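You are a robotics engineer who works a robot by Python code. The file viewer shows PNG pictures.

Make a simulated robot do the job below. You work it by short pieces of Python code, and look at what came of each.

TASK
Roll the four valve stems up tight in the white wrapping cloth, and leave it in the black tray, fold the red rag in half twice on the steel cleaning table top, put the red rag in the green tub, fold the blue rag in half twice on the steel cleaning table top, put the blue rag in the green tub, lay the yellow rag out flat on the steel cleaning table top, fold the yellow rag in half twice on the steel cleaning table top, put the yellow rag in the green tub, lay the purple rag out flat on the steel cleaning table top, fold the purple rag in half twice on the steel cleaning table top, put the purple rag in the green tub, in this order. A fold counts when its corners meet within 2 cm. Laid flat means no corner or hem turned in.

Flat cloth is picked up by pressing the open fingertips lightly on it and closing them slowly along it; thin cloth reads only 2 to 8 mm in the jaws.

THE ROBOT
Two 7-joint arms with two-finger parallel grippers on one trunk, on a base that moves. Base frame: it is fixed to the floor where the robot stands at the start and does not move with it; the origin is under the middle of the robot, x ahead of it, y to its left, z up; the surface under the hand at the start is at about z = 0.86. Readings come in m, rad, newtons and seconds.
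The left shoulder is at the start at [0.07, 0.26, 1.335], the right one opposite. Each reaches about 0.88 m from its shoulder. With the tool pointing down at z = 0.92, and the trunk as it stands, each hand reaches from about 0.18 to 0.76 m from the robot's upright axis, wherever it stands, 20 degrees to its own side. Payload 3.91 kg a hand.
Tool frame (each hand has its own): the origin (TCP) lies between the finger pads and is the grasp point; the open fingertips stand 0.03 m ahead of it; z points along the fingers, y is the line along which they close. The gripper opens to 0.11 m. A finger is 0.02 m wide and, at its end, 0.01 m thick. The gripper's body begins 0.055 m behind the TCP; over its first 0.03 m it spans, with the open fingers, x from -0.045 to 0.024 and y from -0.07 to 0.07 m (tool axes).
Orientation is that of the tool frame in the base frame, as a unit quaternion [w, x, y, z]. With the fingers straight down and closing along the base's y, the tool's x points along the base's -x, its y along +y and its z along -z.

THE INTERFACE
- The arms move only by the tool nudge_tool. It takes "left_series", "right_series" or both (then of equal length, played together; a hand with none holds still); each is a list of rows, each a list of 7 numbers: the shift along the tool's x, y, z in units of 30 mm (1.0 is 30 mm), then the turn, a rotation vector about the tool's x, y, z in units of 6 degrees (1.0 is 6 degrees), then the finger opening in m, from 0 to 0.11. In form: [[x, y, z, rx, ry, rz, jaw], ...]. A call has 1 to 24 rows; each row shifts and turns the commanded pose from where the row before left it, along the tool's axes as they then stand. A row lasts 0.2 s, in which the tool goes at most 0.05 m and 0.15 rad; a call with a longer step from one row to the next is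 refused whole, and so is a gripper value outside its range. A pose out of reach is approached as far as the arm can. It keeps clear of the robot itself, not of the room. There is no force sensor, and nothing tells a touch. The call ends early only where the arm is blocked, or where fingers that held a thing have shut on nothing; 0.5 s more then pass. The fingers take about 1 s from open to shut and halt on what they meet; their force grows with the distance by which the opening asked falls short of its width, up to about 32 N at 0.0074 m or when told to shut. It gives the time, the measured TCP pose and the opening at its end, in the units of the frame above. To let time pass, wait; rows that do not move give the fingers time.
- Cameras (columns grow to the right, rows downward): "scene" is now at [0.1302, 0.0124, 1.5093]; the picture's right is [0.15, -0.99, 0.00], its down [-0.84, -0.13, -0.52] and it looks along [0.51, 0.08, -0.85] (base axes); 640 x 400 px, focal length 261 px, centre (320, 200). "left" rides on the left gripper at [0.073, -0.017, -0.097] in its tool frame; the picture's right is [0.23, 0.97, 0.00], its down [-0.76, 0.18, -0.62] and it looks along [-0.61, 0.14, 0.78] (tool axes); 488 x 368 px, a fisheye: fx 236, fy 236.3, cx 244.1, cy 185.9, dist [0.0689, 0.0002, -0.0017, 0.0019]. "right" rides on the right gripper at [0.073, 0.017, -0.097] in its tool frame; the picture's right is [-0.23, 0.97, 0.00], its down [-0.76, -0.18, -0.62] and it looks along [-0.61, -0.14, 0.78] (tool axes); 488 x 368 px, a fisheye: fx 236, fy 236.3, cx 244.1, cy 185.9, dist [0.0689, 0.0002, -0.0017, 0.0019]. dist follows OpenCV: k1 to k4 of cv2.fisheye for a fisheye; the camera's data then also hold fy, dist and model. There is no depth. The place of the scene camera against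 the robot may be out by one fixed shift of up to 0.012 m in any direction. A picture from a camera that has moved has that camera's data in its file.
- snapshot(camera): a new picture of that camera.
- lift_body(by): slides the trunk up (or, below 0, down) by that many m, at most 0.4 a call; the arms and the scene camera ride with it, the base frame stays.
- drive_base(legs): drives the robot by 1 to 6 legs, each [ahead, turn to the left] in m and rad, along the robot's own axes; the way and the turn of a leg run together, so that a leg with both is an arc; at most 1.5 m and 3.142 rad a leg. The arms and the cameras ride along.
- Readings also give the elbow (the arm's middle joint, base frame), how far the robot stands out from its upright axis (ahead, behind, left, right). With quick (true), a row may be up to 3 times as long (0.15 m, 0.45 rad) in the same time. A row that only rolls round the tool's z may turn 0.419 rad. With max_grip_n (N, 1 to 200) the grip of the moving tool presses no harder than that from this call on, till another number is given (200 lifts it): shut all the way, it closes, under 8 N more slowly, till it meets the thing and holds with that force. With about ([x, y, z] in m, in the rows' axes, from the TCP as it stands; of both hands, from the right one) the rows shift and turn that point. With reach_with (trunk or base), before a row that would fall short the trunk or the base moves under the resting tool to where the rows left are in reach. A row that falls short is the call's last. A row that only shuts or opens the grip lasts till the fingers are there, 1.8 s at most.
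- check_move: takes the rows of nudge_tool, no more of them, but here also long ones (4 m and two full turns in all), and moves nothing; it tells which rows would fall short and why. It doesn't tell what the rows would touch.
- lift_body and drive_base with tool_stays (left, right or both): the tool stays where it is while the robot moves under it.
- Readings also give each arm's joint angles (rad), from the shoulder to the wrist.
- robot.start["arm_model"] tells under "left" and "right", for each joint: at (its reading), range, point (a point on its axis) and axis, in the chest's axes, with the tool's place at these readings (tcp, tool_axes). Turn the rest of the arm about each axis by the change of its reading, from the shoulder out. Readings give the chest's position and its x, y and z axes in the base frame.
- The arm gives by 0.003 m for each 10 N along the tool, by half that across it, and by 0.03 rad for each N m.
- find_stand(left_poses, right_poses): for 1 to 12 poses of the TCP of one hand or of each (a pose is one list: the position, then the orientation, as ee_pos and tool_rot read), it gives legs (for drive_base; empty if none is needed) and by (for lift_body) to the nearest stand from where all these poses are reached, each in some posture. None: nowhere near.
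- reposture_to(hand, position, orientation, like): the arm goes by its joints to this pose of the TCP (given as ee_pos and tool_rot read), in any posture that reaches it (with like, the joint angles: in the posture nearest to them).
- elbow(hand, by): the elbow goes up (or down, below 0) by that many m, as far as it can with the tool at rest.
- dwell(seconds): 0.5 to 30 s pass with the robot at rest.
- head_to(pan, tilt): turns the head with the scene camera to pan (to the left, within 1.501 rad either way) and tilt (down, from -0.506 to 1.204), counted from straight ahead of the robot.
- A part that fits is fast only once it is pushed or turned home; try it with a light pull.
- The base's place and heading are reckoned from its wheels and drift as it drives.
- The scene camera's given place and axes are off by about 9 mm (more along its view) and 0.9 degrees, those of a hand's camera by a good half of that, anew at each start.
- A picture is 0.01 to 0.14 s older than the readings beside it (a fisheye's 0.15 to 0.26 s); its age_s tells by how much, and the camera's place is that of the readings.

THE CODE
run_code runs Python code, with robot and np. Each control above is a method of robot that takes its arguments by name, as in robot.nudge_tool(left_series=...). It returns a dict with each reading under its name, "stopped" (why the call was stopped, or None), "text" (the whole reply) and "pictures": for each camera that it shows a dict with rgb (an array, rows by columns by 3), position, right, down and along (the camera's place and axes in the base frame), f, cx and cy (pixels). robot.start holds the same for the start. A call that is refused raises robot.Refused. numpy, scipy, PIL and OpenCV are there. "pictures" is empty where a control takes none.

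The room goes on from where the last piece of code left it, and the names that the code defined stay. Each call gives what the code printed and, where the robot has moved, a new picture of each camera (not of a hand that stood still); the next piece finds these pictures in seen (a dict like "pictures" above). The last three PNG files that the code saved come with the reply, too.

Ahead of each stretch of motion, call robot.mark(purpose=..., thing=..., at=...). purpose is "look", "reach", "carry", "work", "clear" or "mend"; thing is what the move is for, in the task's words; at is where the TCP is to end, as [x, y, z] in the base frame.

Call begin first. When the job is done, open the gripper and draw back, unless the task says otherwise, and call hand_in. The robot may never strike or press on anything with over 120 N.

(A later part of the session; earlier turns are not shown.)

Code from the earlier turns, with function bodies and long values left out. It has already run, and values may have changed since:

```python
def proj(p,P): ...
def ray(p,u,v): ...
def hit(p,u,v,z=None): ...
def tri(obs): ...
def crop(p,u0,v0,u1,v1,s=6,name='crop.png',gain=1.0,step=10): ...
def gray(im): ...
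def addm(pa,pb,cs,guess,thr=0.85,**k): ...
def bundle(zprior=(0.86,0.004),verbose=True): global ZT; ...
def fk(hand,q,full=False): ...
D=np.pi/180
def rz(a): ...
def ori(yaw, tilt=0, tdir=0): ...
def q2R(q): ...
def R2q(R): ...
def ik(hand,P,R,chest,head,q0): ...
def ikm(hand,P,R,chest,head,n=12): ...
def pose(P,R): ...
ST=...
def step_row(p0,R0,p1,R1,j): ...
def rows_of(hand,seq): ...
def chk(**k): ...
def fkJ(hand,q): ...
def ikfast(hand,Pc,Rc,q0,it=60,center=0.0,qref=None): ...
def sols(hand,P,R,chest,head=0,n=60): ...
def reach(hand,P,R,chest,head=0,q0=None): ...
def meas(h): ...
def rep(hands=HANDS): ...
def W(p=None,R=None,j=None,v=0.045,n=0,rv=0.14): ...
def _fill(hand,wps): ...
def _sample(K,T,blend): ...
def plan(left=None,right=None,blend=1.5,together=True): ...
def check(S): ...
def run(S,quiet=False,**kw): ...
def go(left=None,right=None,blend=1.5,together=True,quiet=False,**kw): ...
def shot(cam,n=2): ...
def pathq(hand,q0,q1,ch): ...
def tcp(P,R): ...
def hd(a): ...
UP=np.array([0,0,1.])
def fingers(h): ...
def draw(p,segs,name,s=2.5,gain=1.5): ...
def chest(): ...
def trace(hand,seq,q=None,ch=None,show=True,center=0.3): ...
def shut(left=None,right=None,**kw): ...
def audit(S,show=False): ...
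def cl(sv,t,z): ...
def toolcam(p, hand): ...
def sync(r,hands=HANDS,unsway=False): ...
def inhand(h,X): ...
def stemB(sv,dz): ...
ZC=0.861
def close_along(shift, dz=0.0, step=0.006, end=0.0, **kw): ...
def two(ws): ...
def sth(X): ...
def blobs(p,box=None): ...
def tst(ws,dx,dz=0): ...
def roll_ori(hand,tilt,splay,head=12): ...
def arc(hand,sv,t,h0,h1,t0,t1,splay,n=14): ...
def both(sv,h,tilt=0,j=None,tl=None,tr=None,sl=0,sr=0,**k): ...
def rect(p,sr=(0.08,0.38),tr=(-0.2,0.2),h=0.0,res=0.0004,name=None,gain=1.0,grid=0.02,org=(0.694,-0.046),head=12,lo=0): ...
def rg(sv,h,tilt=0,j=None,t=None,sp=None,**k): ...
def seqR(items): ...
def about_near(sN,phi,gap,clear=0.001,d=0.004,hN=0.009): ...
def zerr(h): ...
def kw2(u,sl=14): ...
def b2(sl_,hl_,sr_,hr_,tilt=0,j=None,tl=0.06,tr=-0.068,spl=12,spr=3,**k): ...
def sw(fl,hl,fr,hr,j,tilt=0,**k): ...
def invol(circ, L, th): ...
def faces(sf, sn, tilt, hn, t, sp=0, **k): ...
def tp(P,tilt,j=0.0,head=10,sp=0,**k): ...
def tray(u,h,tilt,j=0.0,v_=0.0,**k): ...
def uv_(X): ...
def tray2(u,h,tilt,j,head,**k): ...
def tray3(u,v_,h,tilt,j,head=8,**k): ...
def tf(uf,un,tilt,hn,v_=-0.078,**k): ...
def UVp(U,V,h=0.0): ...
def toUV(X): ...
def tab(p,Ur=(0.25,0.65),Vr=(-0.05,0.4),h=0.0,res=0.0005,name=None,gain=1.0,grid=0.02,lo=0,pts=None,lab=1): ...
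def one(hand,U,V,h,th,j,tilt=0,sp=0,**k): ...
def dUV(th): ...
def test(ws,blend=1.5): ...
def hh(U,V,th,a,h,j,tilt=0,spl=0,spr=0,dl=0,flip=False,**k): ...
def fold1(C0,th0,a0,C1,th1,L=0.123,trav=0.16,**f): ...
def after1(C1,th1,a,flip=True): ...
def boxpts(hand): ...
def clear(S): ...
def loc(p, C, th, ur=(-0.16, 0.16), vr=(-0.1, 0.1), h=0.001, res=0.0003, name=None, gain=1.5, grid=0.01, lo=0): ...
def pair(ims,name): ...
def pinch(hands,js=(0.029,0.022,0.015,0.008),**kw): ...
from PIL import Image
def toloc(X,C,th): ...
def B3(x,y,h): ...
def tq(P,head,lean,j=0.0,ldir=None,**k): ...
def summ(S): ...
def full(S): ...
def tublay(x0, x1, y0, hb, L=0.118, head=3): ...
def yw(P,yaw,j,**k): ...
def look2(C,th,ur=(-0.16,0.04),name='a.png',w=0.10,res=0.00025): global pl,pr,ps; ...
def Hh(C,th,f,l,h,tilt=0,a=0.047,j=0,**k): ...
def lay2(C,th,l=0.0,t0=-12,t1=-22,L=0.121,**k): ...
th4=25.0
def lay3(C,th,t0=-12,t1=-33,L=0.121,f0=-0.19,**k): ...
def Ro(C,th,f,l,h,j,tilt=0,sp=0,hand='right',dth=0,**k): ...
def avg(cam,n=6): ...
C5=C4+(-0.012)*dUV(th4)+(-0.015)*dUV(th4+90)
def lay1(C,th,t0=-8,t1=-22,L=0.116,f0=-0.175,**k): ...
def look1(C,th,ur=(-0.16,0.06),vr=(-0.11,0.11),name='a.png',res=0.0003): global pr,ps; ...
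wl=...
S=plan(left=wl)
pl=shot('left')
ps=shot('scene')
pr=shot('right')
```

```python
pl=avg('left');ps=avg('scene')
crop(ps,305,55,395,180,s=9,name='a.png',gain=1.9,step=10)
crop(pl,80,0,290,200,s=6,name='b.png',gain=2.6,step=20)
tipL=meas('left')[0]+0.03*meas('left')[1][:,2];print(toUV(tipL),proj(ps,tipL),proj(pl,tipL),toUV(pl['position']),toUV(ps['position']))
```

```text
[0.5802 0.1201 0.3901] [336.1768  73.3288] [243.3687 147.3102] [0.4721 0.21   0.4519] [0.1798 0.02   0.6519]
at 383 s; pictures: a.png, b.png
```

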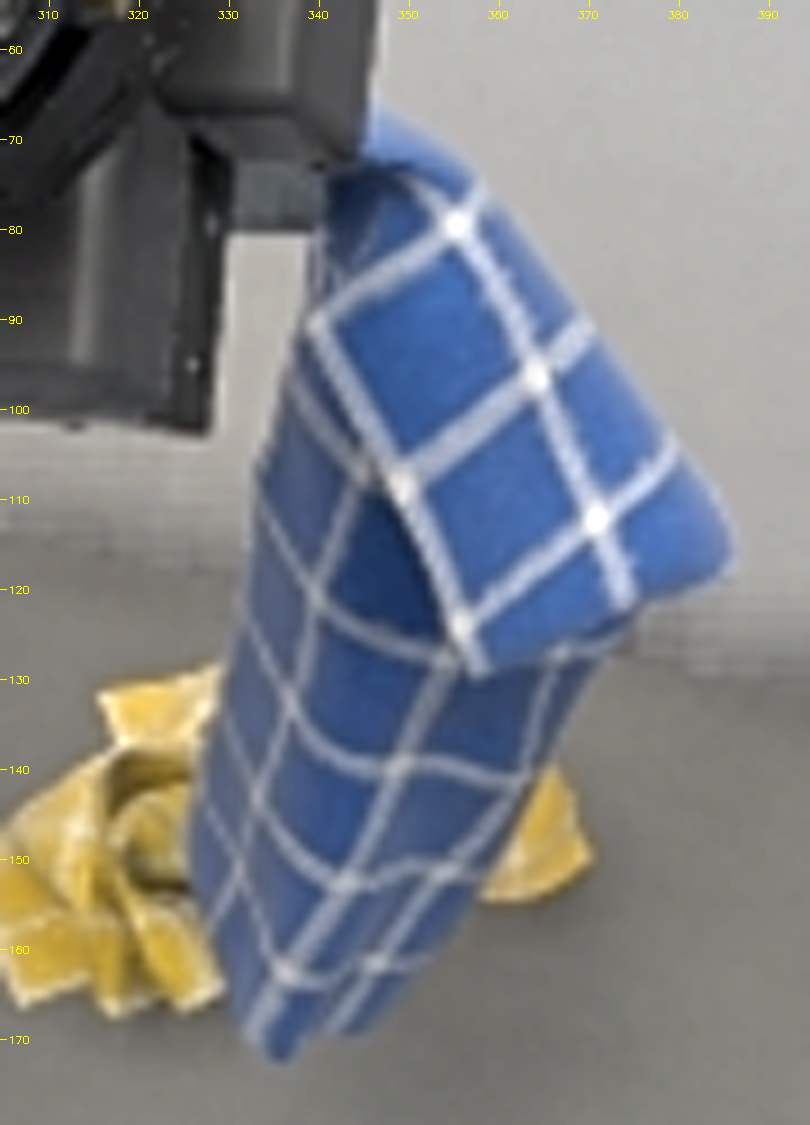

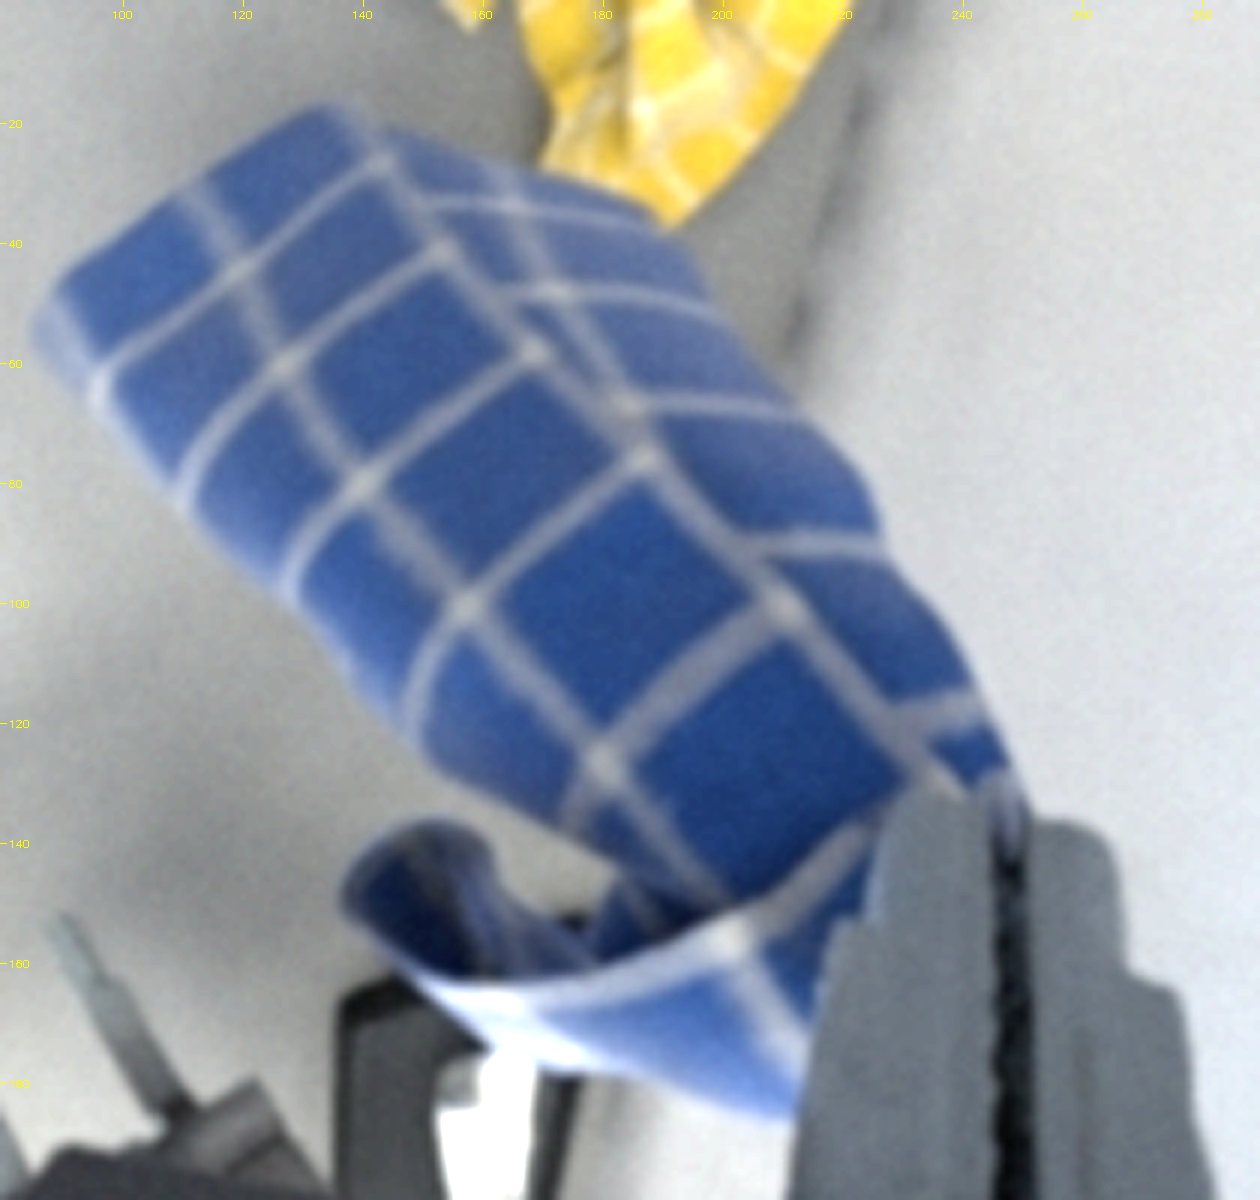

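```python
pl=avg('left',4);ps=avg('scene',4);pr=avg('right',2)
crop(ps,295,100,395,185,s=11,name='a.png',gain=2.0,step=10)
crop(pl,70,0,250,130,s=7,name='b.png',gain=2.8,step=10)
```

```text
at 385 s; pictures: a.png, b.png
```

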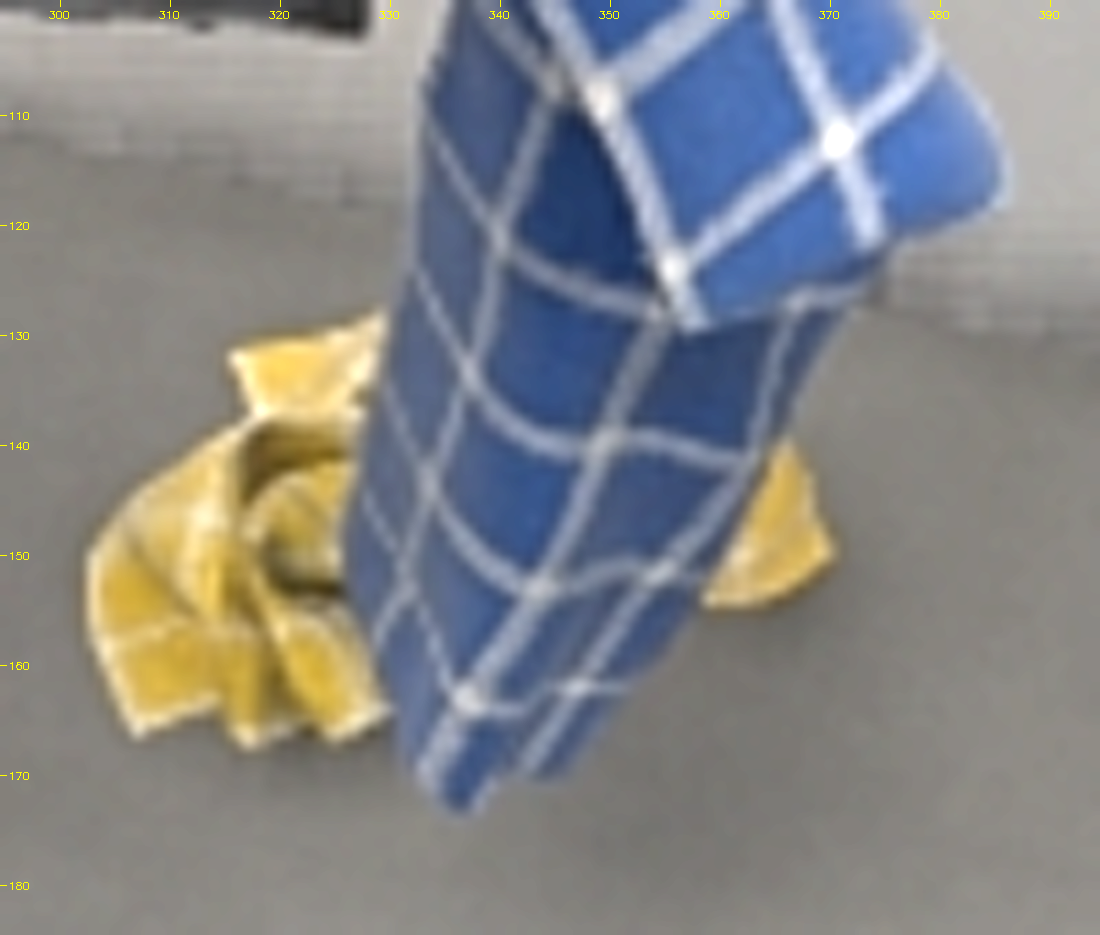

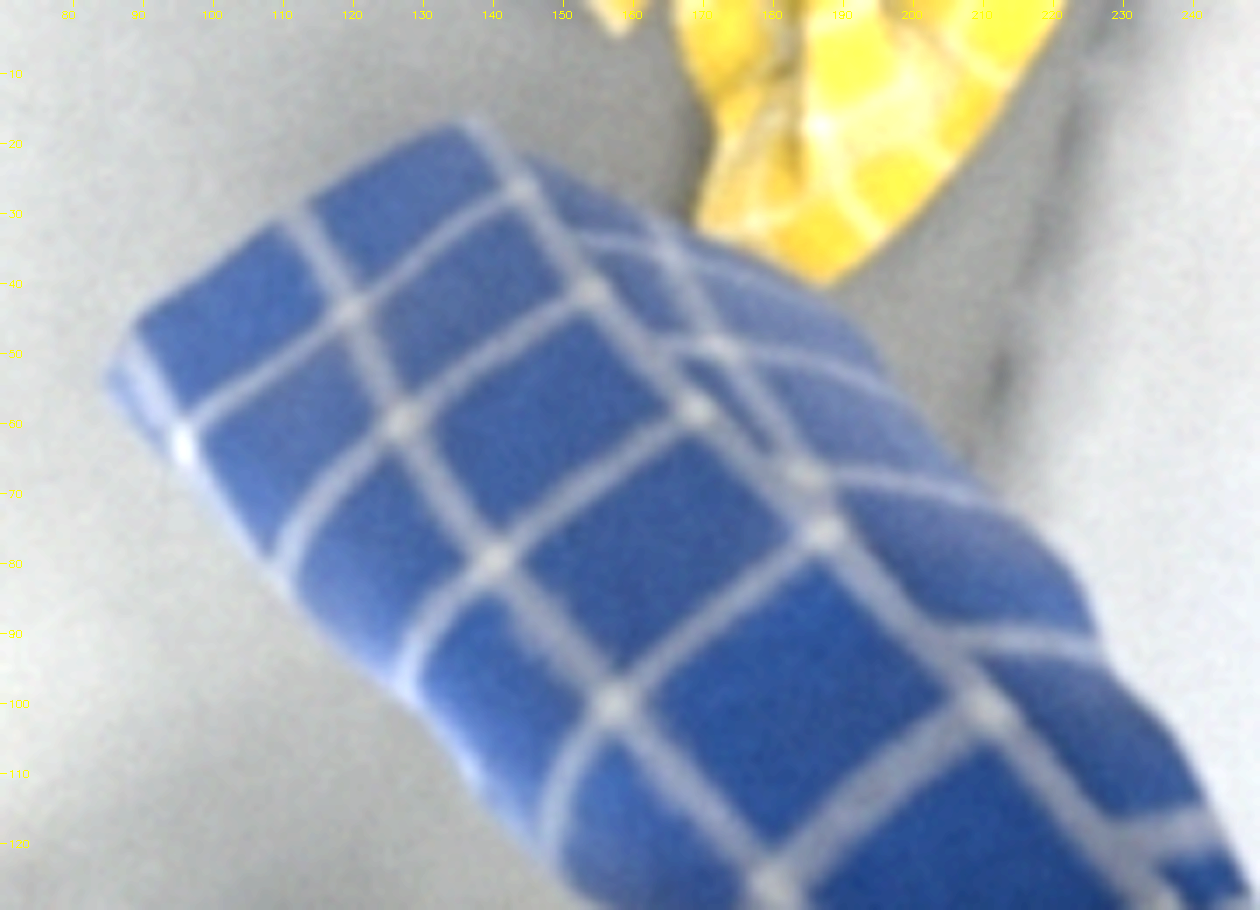

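```python
pairs={'s2_end':((333.3,171),(89.5,47)),'s2_1':((337.3,163),(96,63)),'s1_1':((331.5,153),(120,43.5)),'s1_2':((333.7,143.5),(127,60)),'s1_3':((337.3,133.3),(140.5,79)),'s1_4':((340,121.5),(157.5,100)),'s1_5':((345,106.5),(180,126)),'s2_2':((343.8,153),(110,81)),'s2_3':((349.6,139.7),(127.5,98)),'flap1':((349.3,108.3),(165,168)),'flap0':((340,90),(202,156))}
PT={}
for k,(a,b) in pairs.items():
    X,e=tri([(ps,*a),(pl,*b)]);PT[k]=X;print(k,np.round(toUV(X),3),e)
# corner 1: on the plane of the nearby crossings
A=np.array([PT[k] for k in('s2_end','s2_1','s1_1','s1_2','s2_2')]);c=A.mean(0);n=np.linalg.svd(A-c)[2][-1];print('n',toUV(n)+[0,0,ZC])
def onplane(p,u,v,c,n): d=ray(p,u,v);return p['position']+d*((c-p['position'])@n)/(d@n)
for k,b in dict(c1=(137.5,16),e1=(144,26.5),e2=(154,41),e3=(169,58),s1end=(111,29)).items():
    X=onplane(pl,*b,c,n);PT[k]=X;print(k,np.round(toUV(X),3),np.round(proj(ps,X),1))
```

```text
s2_end [0.553 0.107 0.165] [np.float64(0.0018), np.float64(0.0018)]
s2_1 [0.551 0.099 0.198] [np.float64(0.0008), np.float64(0.0008)]
s1_1 [0.577 0.12  0.198] [np.float64(0.002), np.float64(0.002)]
s1_2 [0.571 0.115 0.236] [np.float64(0.0009), np.float64(0.0009)]
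s1_3 [0.571 0.109 0.267] [np.float64(0.0008), np.float64(0.0008)]
s1_4 [0.571 0.105 0.3  ] [np.float64(0.0011), np.float64(0.0011)]
s1_5 [0.574 0.099 0.333] [np.float64(0.0001), np.float64(0.0001)]
s2_2 [0.558 0.089 0.226] [np.float64(0.0002), np.float64(0.0002)]
s2_3 [0.566 0.082 0.257] [np.float64(0.0023), np.float64(0.0023)]
flap1 [0.546 0.085 0.355] [np.float64(0.0013), np.float64(0.0013)]
flap0 [0.561 0.107 0.375] [np.float64(0.0004), np.float64(0.0004)]
n [ 0.7618 -0.6265 -0.1647]
c1 [0.596 0.148 0.198] [322.6 143.8]
e1 [0.595 0.142 0.218] [325.  138.5]
e2 [0.594 0.135 0.243] [328.2 131.1]
e3 [0.595 0.129 0.272] [331.6 121. ]
s1end [0.575 0.129 0.178] [327.8 157.9]
at 385 s; pictures: none, as the robot has not moved
```

```python
def side(P,az,el,roll,j,**k):
    # fingers point along azimuth az (base deg), elevation el (negative = down); roll 0: camera on top, 180: camera below; closing axis horizontal
    z=hd(az)*np.cos(el*D)+UP*np.sin(el*D);x=UP*np.cos(el*D)-hd(az)*np.sin(el*D);y=np.cross(z,x)
    R=np.stack([x,y,z],1)@rz(roll);return W(tcp(P,R),R,j,**k)
for yawL in (-59,-80):
    wl=[one('left',0.55,0.15,0.40,(21+yawL)/2,0,tilt=44,sp=10,v=0.02,rv=0.12),one('left',0.52,0.16,0.40,yawL,0,tilt=40,sp=5,v=0.02,rv=0.12)]
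    S=plan(left=wl);full(S)
for roll in (0,180):
  for az in (110,130,150):
    Pp=UVp(0.545,0.14,0.19)-0.10*hd(az)
    mid=one('right',0.55,-0.04,0.14,25 if roll==180 else 115,0.04,sp=45 if roll==180 else 0,tilt=0 if roll==180 else 45,v=0.03)
    wr=[mid,side(Pp,az,-15,roll,0.04,v=0.03)]
    S=plan(right=wr);print(roll,az);full(S)
```

```text
left 13 min [ 1.92  0.29 -1.91  2.   -1.09 -0.45  0.12] max [ 2.24  0.77 -1.53  2.29 -0.93  0.46  1.84] step 0.20 err 0.0000
every row is in reach
left 16 min [ 1.89  0.29 -1.91  1.79 -1.09 -0.46 -0.31] max [ 2.24  0.76 -1.51  2.28 -0.91  0.77  1.84] step 0.21 err 0.0000
every row is in reach
0 110
right 25 min [ 0.98  0.69 -1.87  1.74 -0.96 -0.06 -2.2 ] max [ 1.49  0.8  -1.28  1.97 -0.45  0.38  1.02] step 0.15 err 0.0000
every row is in reach
0 130
right 26 min [ 1.15  0.47 -1.87  1.27 -0.96 -0.06 -2.25] max [ 1.49  0.8  -1.43  1.97 -0.35  0.97  1.02] step 0.15 err 0.0000
every row is in reach
0 150
right 28 min [ 1.22  0.05 -2.07  0.47 -0.96 -0.06 -1.97] max [ 1.49  0.8  -1.49  1.97  0.19  1.7   1.02] step 0.22 err 0.0000
every row is in reach
180 110
right 9 min [ 0.92  0.67 -1.86  1.73 -0.92  0.    0.89] max [ 1.48  0.76 -1.19  1.94 -0.57  0.36  1.06] step 0.13 err 0.0000
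every row is in reach
180 130
right 10 min [ 1.23  0.45 -1.86  1.22 -0.92  0.    0.69] max [ 1.48  0.76 -1.49  1.94 -0.68  0.93  1.06] step 0.16 err 0.0000
every row is in reach
180 150
right 11 min [ 1.29  0.05 -2.08  0.49 -0.92  0.    0.61] max [ 1.48  0.76 -1.55  1.94 -0.02  1.69  1.06] step 0.38 err 0.0000
every row is in reach
at 385 s; pictures: scene
```

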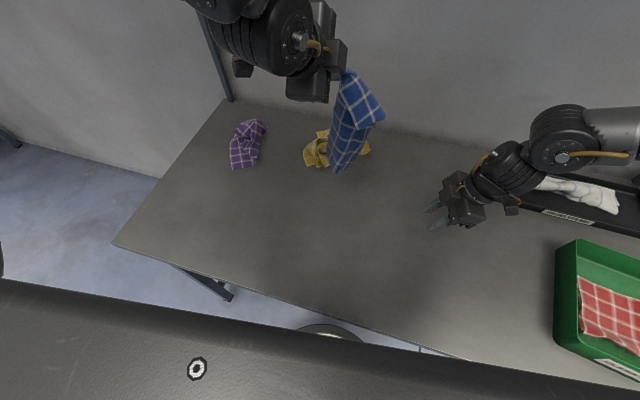

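```python
wl=[one('left',0.55,0.15,0.40,-35,0,tilt=44,sp=8,v=0.02,rv=0.12),one('left',0.52,0.16,0.40,-96,0,tilt=40,sp=0,v=0.02,rv=0.12)]
Pp=UVp(0.54,0.132,0.185)-0.135*hd(115)
wr=[one('right',0.545,-0.06,0.135,25,0.04,sp=45,v=0.015,rv=0.08),side(Pp,115,-15,180,0.04,v=0.015,rv=0.08)]
S=plan(left=wl,right=wr,together=False);full(S);print(clear(S).min())
assert 'short' not in check(S)
robot.mark(purpose='mend',thing='blue rag',at=[float(x) for x in wr[-1]['p']])
run(S)
import time;time.sleep(1.5)
pl=avg('left',3);ps=avg('scene',3);pr=avg('right',3)
crop(ps,260,60,440,230,s=6,name='a.png',gain=1.7,step=20)
Image.fromarray(np.clip(pr['rgb']*1.8,0,255).astype(np.uint8)).resize((976,736),Image.LANCZOS).save('b.png')
Image.fromarray(np.clip(pl['rgb']*2.0,0,255).astype(np.uint8)).resize((976,736),Image.LANCZOS).save('c.png')
```

```text
left 18 min [ 1.89  0.29 -1.91  1.7  -1.09 -0.46 -0.58] max [ 2.24  0.76 -1.51  2.28 -0.91  0.89  1.84] step 0.21 err 0.0000
right 18 min [ 0.98  0.72 -1.87  1.62 -0.94 -0.    0.81] max [ 1.48  0.8  -1.24  1.94 -0.62  0.57  1.06] step 0.10 err 0.0000
every row is in reach
0.256
left p=[0.4782 0.2845 1.2838] err_mm=[ 0.8  0.7 -0.2] rot_err=0.004 gap=0.0020 q=[ 2.05  0.59 -1.83  1.7  -0.91  0.89 -0.57]
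right p=[0.5692 0.094  1.0531] err_mm=[-0.9  1.2 -0.7] rot_err=0.003 gap=0.0405 q=[ 1.26  0.74 -1.79  1.65 -0.13  0.62  1.03]
t=388.9 stopped=None chest=[0.0563, -0.001, 1.3362]
at 390 s; pictures: scene, right, left, a.png, b.png, c.png
```

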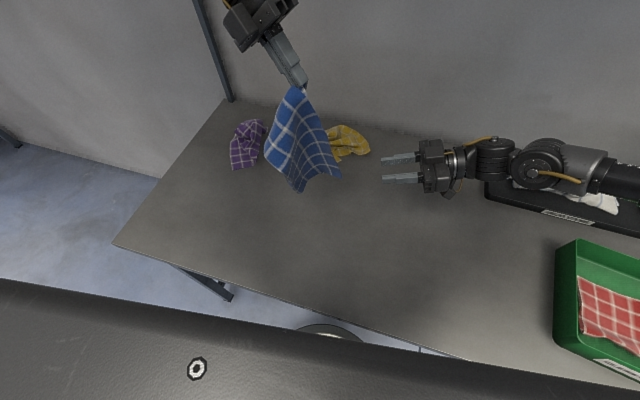

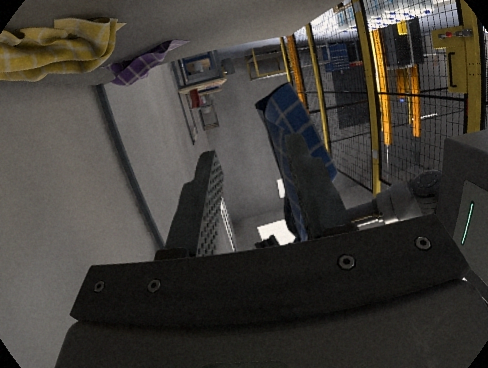

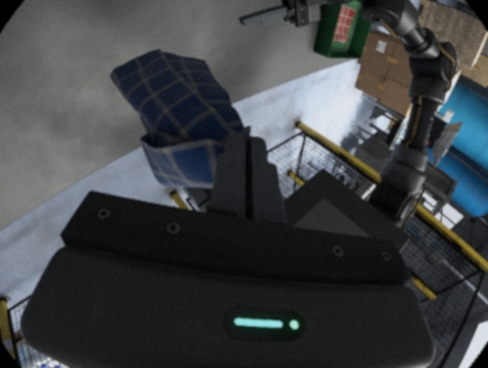

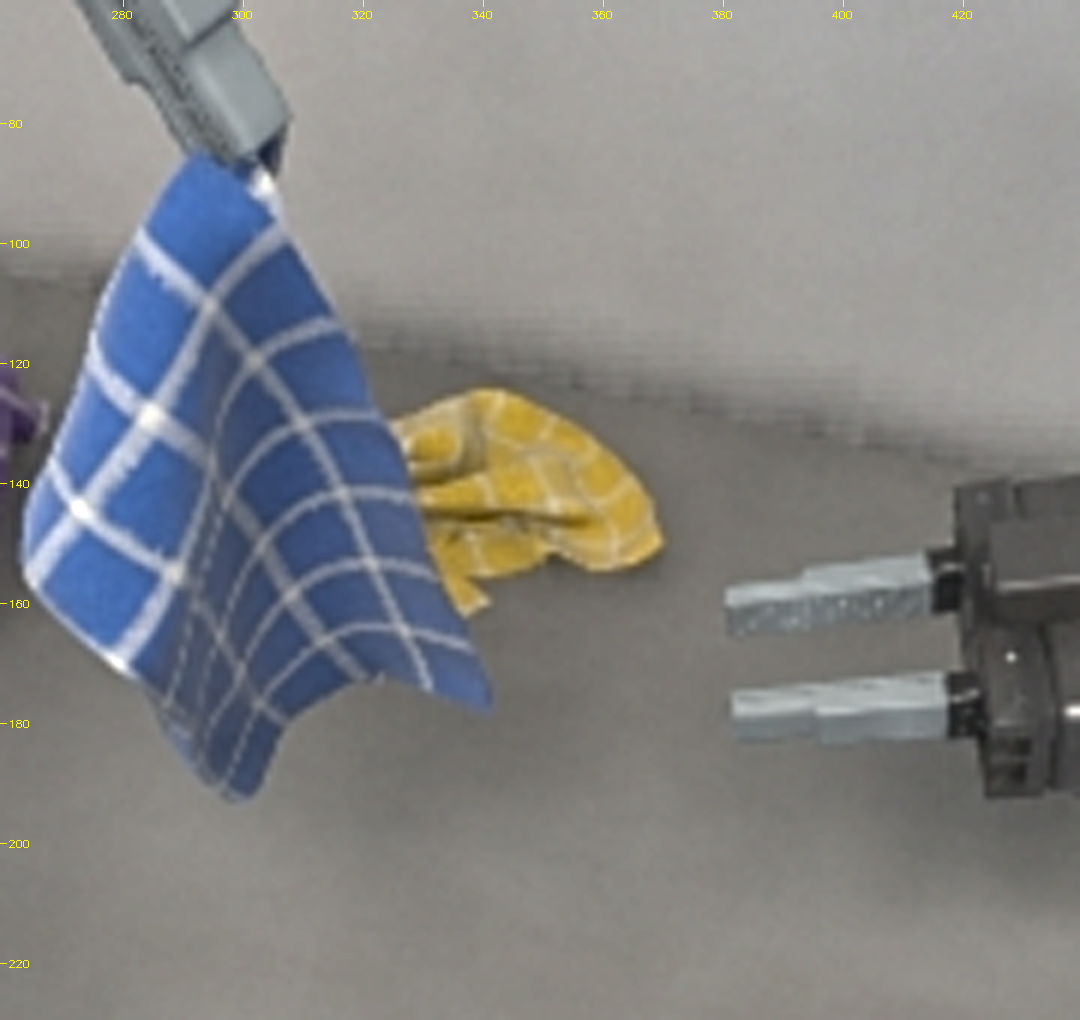

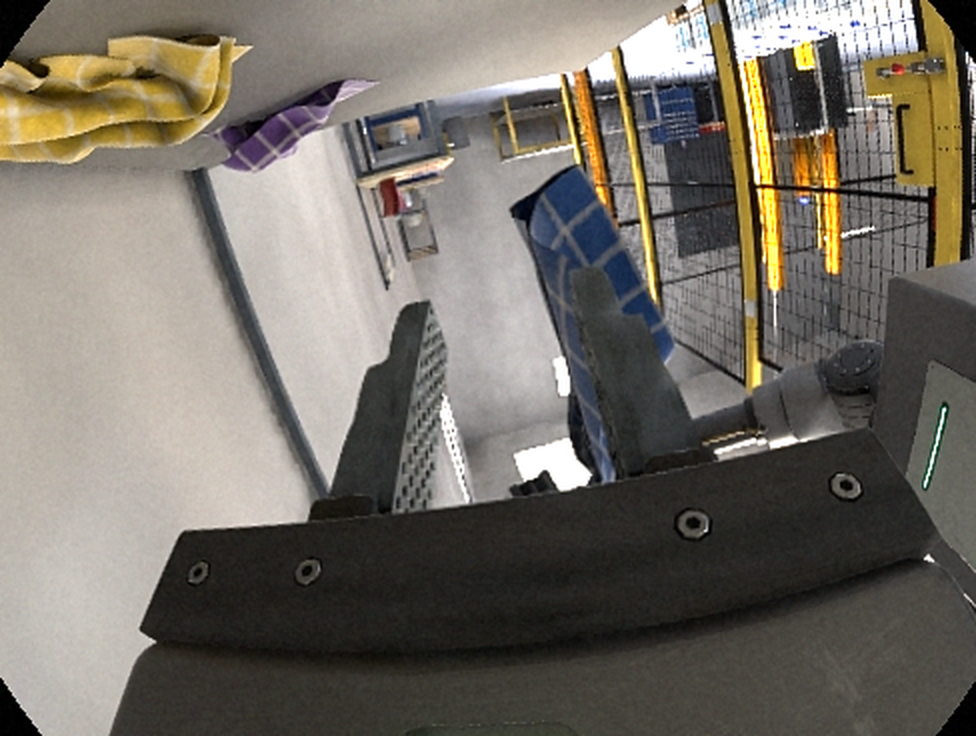

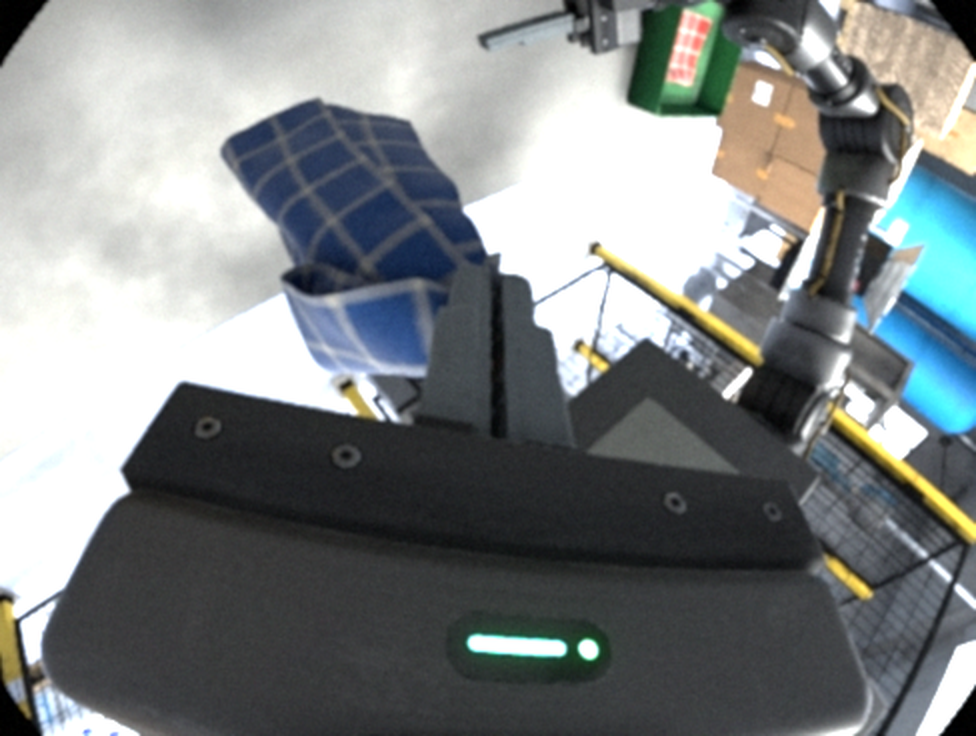

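```python
crop(ps,300,135,360,195,s=14,name='a.png',gain=2.0,step=10)
crop(pr,240,70,330,180,s=8,name='b.png',gain=2.6,step=10)
crop(pl,140,35,250,135,s=9,name='c.png',gain=2.8,step=10)
X,e=tri([(ps,341.8,178.3),(pl,206,61)]);print(toUV(X),e,proj(pr,X))
```

```text
[0.5049 0.0768 0.2096] [np.float64(0.0011), np.float64(0.0011)] [306.3282 144.0706]
at 390 s; pictures: a.png, b.png, c.png
```

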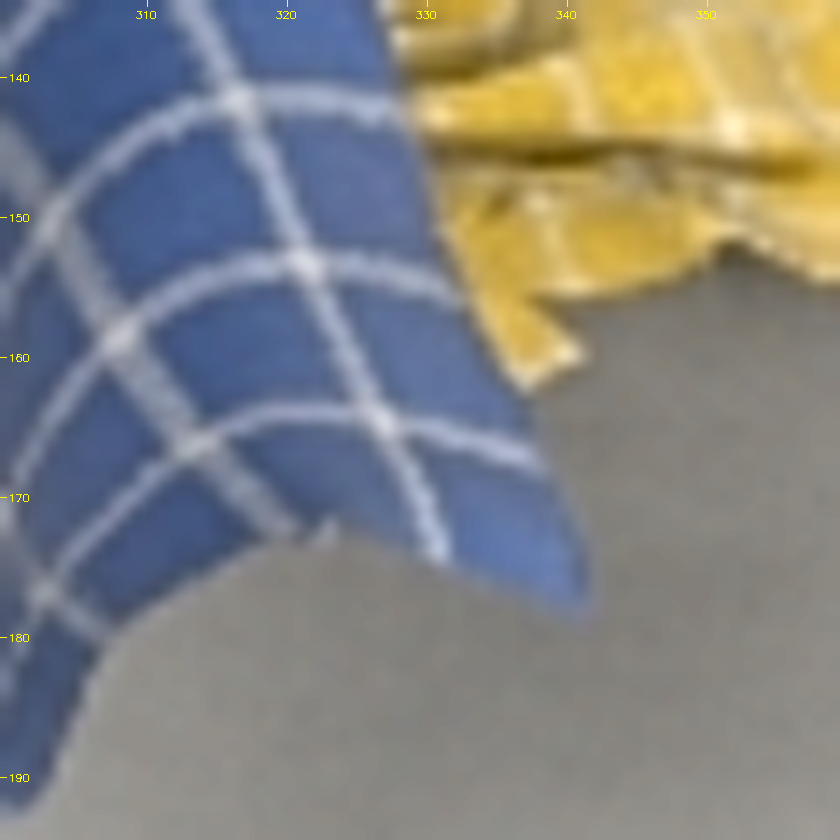

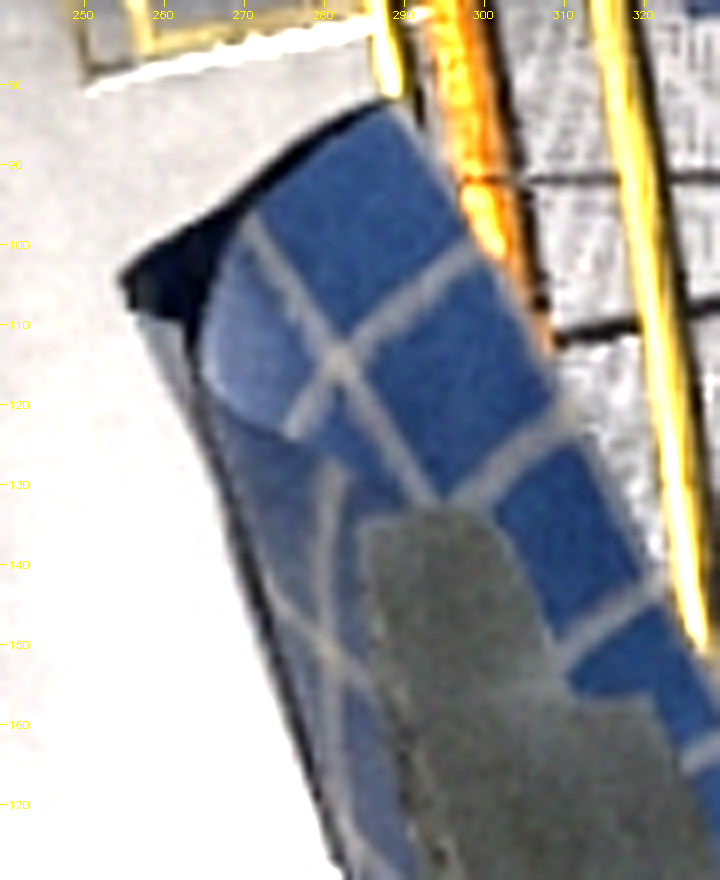

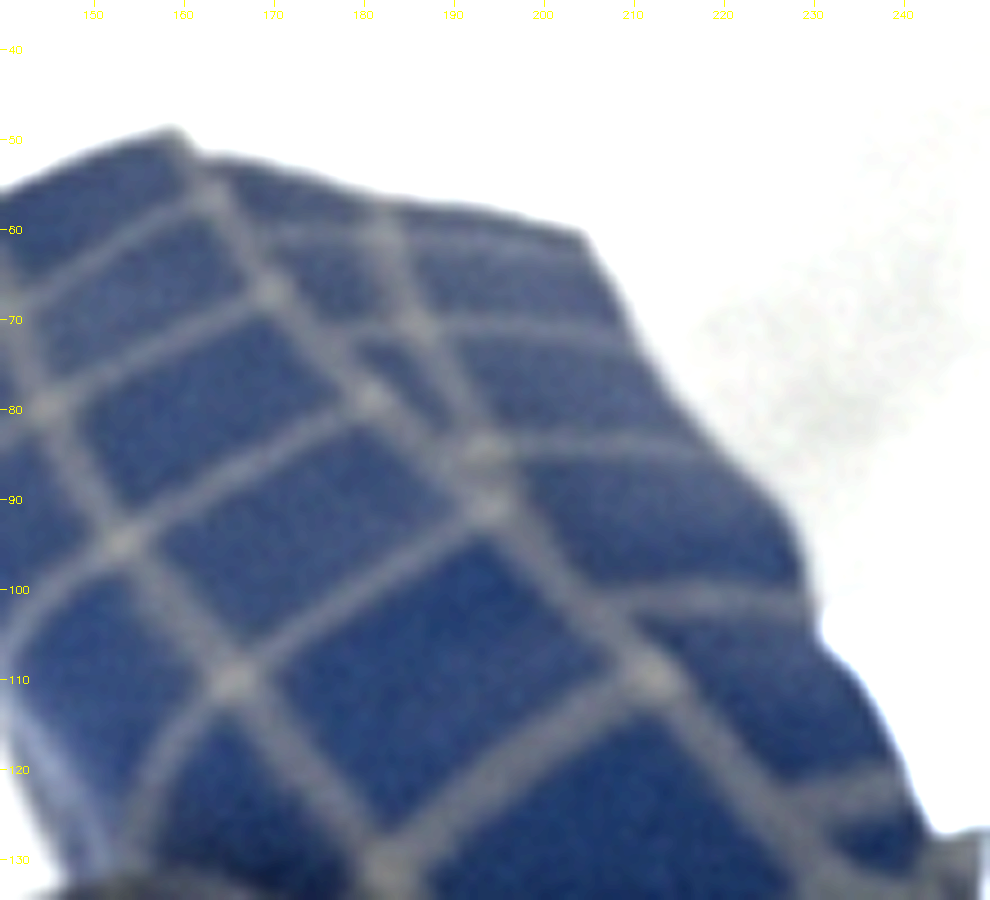

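```python
Q={}
for k,obs in {'x11':[(ps,326.5,164.5),(pl,182.5,61)],'e1':[(ps,338,167.3),(pl,205,62)],'e2':[(ps,333,156),(pl,210,72.5)],'x12':[(ps,321.3,153.3),(pl,186,70.5)],'x21':[(ps,313.5,166),(pr,282,114)],'b1':[(ps,331,174.5),(pr,282,128)],'b2':[(ps,320,172.5),(pr,276,123.5)]}.items():
    X,e=tri(obs);Q[k]=X;print(k,np.round(toUV(X),4),e,np.round(proj(pr,X)),np.round(proj(pl,X)))
print('tipR',toUV(meas('right')[0]+0.03*meas('right')[1][:,2]))
for hh_ in (0.19,0.2,0.21,0.22,0.23):
    X=hit(ps,341.8,178.3,ZC+hh_);print(hh_,np.round(toUV(X),4),np.linalg.norm(X-Q['e1']).round(4),np.linalg.norm(X-Q['x11']).round(4),np.round(proj(pl,X)),np.round(proj(pr,X)))
```

```text
x11 [0.5201 0.1159 0.2228] [np.float64(0.0005), np.float64(0.0005)] [282. 152.] [182.  61.]
e1 [0.5132 0.0894 0.2313] [np.float64(0.0002), np.float64(0.0002)] [297. 163.] [205.  62.]
e2 [0.5121 0.1014 0.263 ] [np.float64(0.0001), np.float64(0.0001)] [298. 186.] [210.  72.]
x12 [0.5198 0.1272 0.2544] [np.float64(0.0005), np.float64(0.0005)] [284. 174.] [186.  71.]
x21 [0.5138 0.1453 0.1935] [np.float64(0.0131), np.float64(0.0131)] [275. 122.] [153.  68.]
b1 [0.5183 0.105  0.1943] [np.float64(0.0001), np.float64(0.0001)] [282. 128.] [180.  55.]
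b2 [0.5172 0.1301 0.1927] [np.float64(0.0003), np.float64(0.0003)] [276. 124.] [163.  61.]
tipR [0.5698 0.0019 0.1844]
0.19 [0.5186 0.0802 0.19  ] 0.0427 0.0485 [195.  50.] [289. 127.]
0.2 [0.5113 0.0789 0.2   ] 0.0331 0.0443 [200.  56.] [298. 136.]
0.21 [0.504  0.0776 0.21  ] 0.0261 0.0434 [205.  62.] [307. 144.]
0.22 [0.4966 0.0763 0.22  ] 0.024 0.046 [210.  69.] [315. 152.]
0.23 [0.4893 0.075  0.23  ] 0.0279 0.0516 [216.  76.] [324. 160.]
at 390 s; pictures: none, as the robot has not moved
```

```python
G=UVp(0.5165,0.102,0.208);az=98;el=-14
zf=hd(az)*np.cos(el*D)+UP*np.sin(el*D)
wr=[side(G-0.05*zf,az,el,180,0.03,v=0.02),side(G,az,el,180,0.03,v=0.012)]
S=plan(right=wr);full(S);print(clear(S).min());assert 'short' not in check(S)
robot.mark(purpose='mend',thing='blue rag',at=[float(x) for x in wr[-1]['p']])
run(S)
ps=avg('scene',2);pr=avg('right',2);pl=avg('left',2)
a=crop(ps,300,135,380,200,s=10,name='a.png',gain=2.0,step=10)
crop(pr,190,70,330,220,s=6,name='b.png',gain=2.6,step=20)
crop(pl,140,25,260,115,s=8,name='c.png',gain=2.8,step=10)
```

```text
right 11 min [ 0.72  0.56 -1.53  1.68 -0.52 -0.13  0.93] max [ 1.12  0.76 -1.04  2.07 -0.34  0.56  1.  ] step 0.18 err 0.0000
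every row is in reach
0.18
right p=[0.4869 0.1792 1.0758] err_mm=[-1.2  0.9 -0.5] rot_err=0.005 gap=0.0303 q=[ 1.16  0.62 -1.74  2.    0.02 -0.1   1.11]
t=392.7 stopped=None chest=[0.0563, -0.0012, 1.3364]
at 393 s; pictures: scene, right, a.png, b.png, c.png
```

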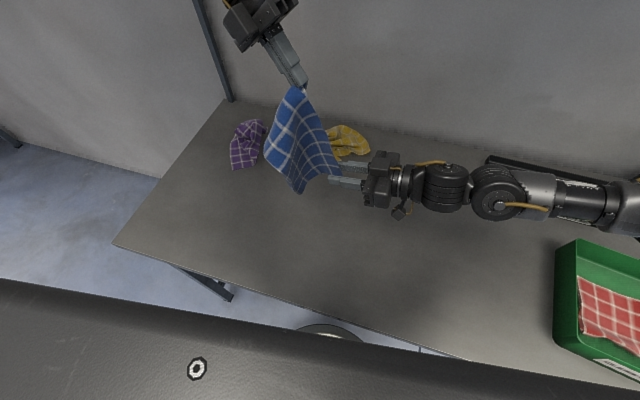

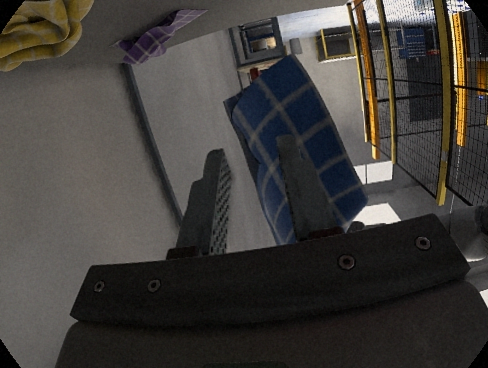

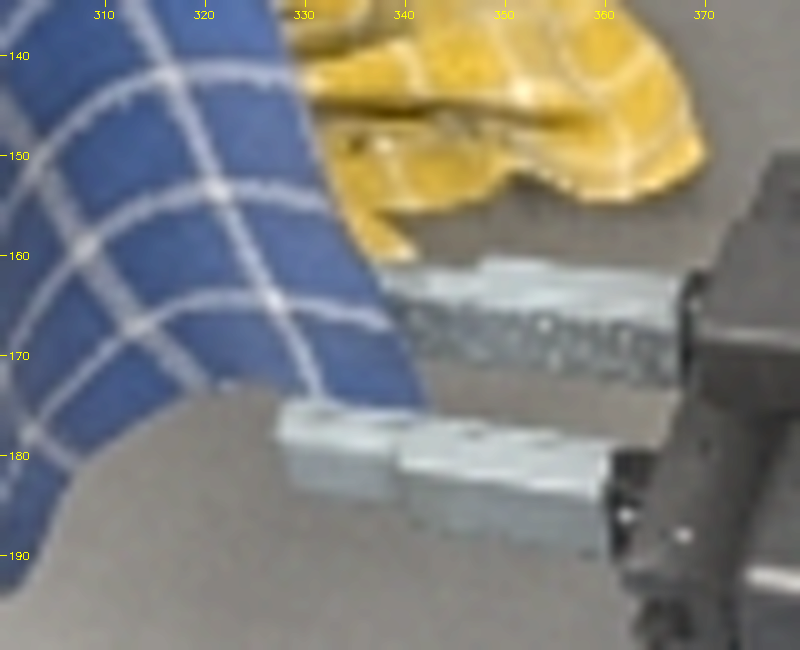

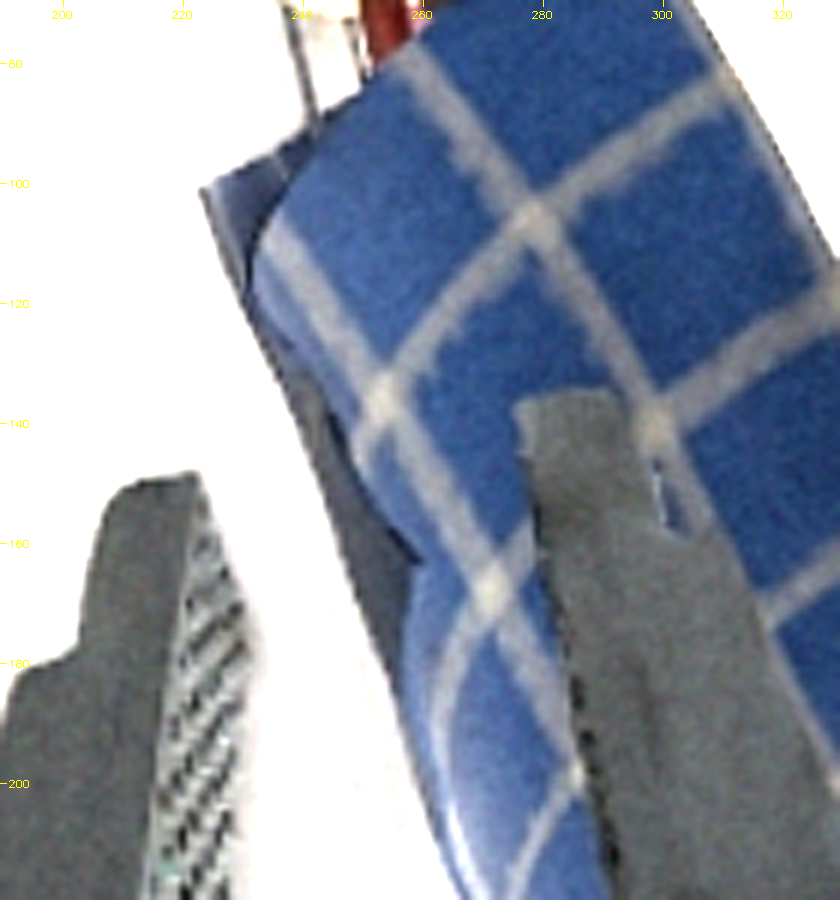

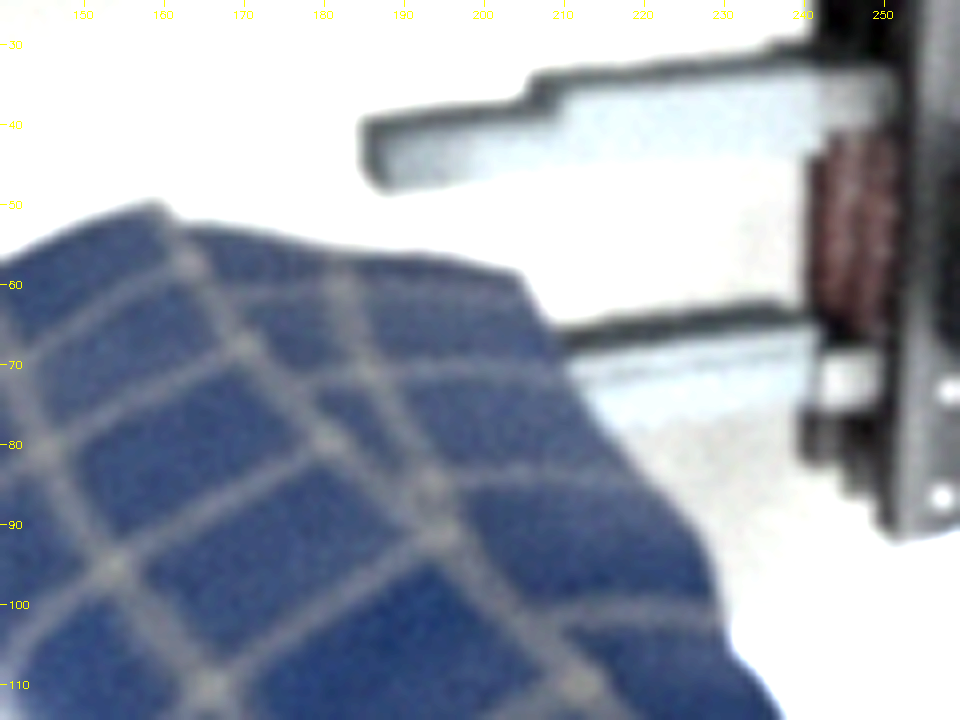

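```python
shut(right=0.0)
g=ST['rd']['right_finger_gap'];assert g>0.0005,g
wr=[one('right',0.545,0.04,0.29,14,0,tilt=15,sp=48,v=0.025,rv=0.13),one('right',0.58,0.0,0.40,21,0,tilt=46,sp=12,v=0.025,rv=0.13)]
S=plan(right=wr);full(S);print(clear(S).min())
tl=UVp(0.52,0.16,0.40);print(max(np.linalg.norm(p+0.03*R[:,2]-tl) for p,R,j in S['right']))
assert 'short' not in check(S)
robot.mark(purpose='mend',thing='blue rag',at=[float(x) for x in wr[-1]['p']])
run(S)
ps=avg('scene',2);pr=avg('right',2);pl=avg('left',2)
crop(ps,260,40,460,230,s=5,name='a.png',gain=1.7,step=20)
wl=[W(j=0.03,n=2),one('left',0.52,0.19,0.42,-96,0.03,tilt=42,v=0.02),side(UVp(0.535,0.22,0.30),-80,-32,135,0.035,v=0.025,rv=0.13),side(UVp(0.555,0.20,0.17),-72,-15,180,0.035,v=0.025,rv=0.13)]
S=plan(left=wl);full(S);print(clear(S).min())
```

```text
right p=[0.4871 0.1793 1.0756] err_mm=[-1.   1.  -0.7] rot_err=0.005 gap=0.0020 q=[ 1.16  0.62 -1.74  2.    0.02 -0.1   1.11]
t=393.7 stopped=None chest=[0.0563, -0.0011, 1.3364]
right 13 min [ 1.03  0.24 -1.94  2.02 -1.1  -0.37  1.07] max [ 2.34  0.66 -1.28  2.31 -0.21 -0.13  1.97] step 0.22 err 0.0000
every row is in reach
0.124
0.19644455712858525
right p=[0.5495 0.1085 1.2807] err_mm=[-0.4  1.3 -0.7] rot_err=0.005 gap=0.0020 q=[ 2.29  0.26 -1.87  2.31 -1.18 -0.35  1.97]
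t=396.7 stopped=None chest=[0.0564, -0.0012, 1.3354]
left 32 min [ 0.99  0.59 -1.85  1.53 -0.95  0.64 -0.62] max [ 2.08  0.9  -1.29  1.74 -0.61  1.02  1.68] step 0.17 err 0.0000
every row is in reach
0.128
at 397 s; pictures: scene, right, a.png
```

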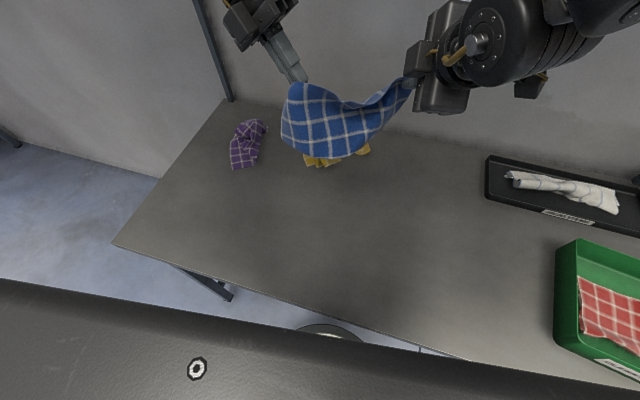

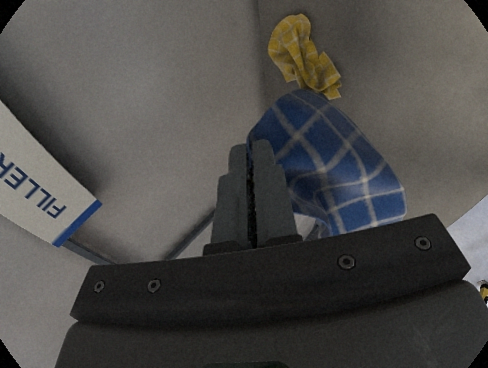

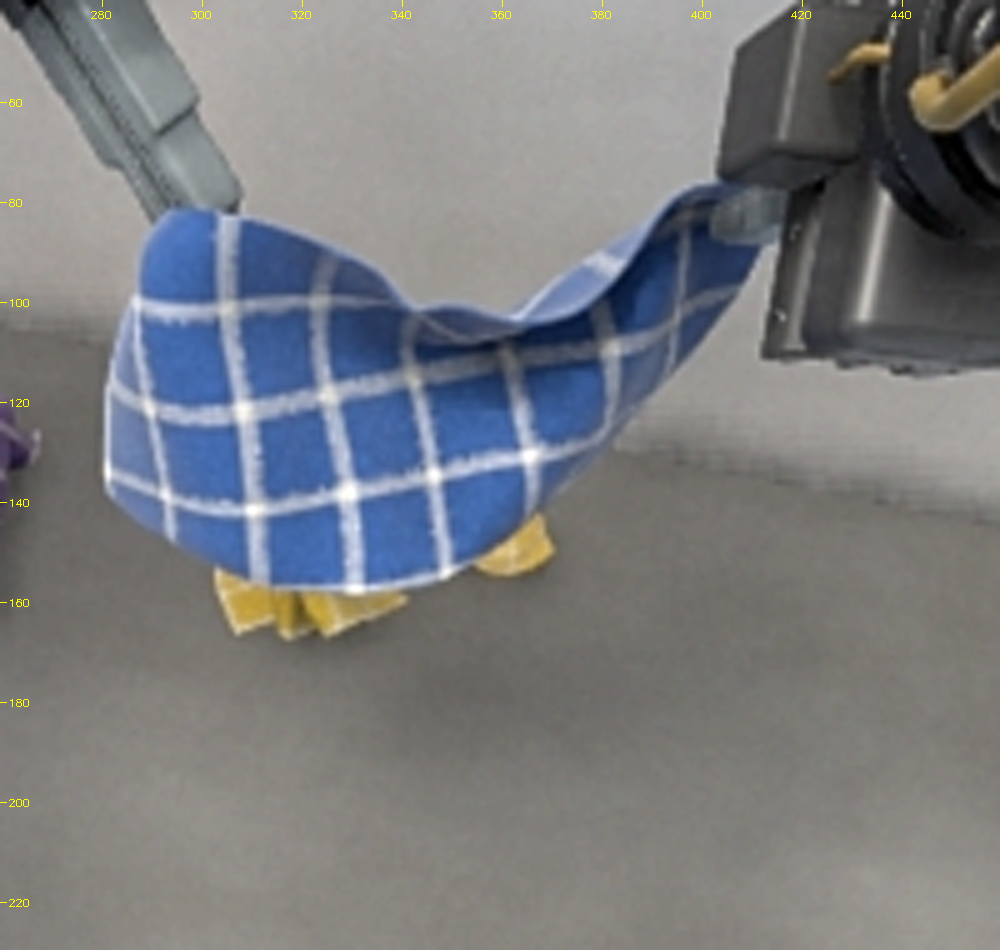

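```python
wl=[W(j=0.03,n=2),one('left',0.52,0.19,0.42,-96,0.03,tilt=42,v=0.02),side(UVp(0.535,0.22,0.31),-82,-32,-135,0.035,v=0.025,rv=0.13),side(UVp(0.555,0.20,0.19),-72,-15,180,0.035,v=0.025,rv=0.13)]
S=plan(left=wl);full(S);print(clear(S).min());assert 'short' not in check(S)
robot.mark(purpose='mend',thing='blue rag',at=[float(x) for x in wl[-1]['p']])
run(S)
time.sleep(2)
ps=avg('scene',3);pr=avg('right',3);pl=avg('left',3)
crop(ps,260,40,460,230,s=5,name='a.png',gain=1.7,step=20)
Image.fromarray(np.clip(pr['rgb']*1.8,0,255).astype(np.uint8)).resize((976,736),Image.LANCZOS).save('b.png')
Image.fromarray(np.clip(pl['rgb']*2.0,0,255).astype(np.uint8)).resize((976,736),Image.LANCZOS).save('c.png')
```

```text
left 21 min [ 1.01  0.59 -1.84  1.57 -0.95  0.71 -0.62] max [ 2.07  0.88 -1.26  1.71 -0.63  0.98  0.77] step 0.10 err 0.0000
every row is in reach
0.128
left p=[0.4931 0.339  1.0586] err_mm=[ 0.8  0.4 -0.2] rot_err=0.004 gap=0.0360 q=[ 1.11  0.86 -1.45  1.58 -0.46  0.74  0.86]
t=402.3 stopped=None chest=[0.0561, -0.001, 1.3357]
at 405 s; pictures: scene, left, a.png, b.png, c.png
```

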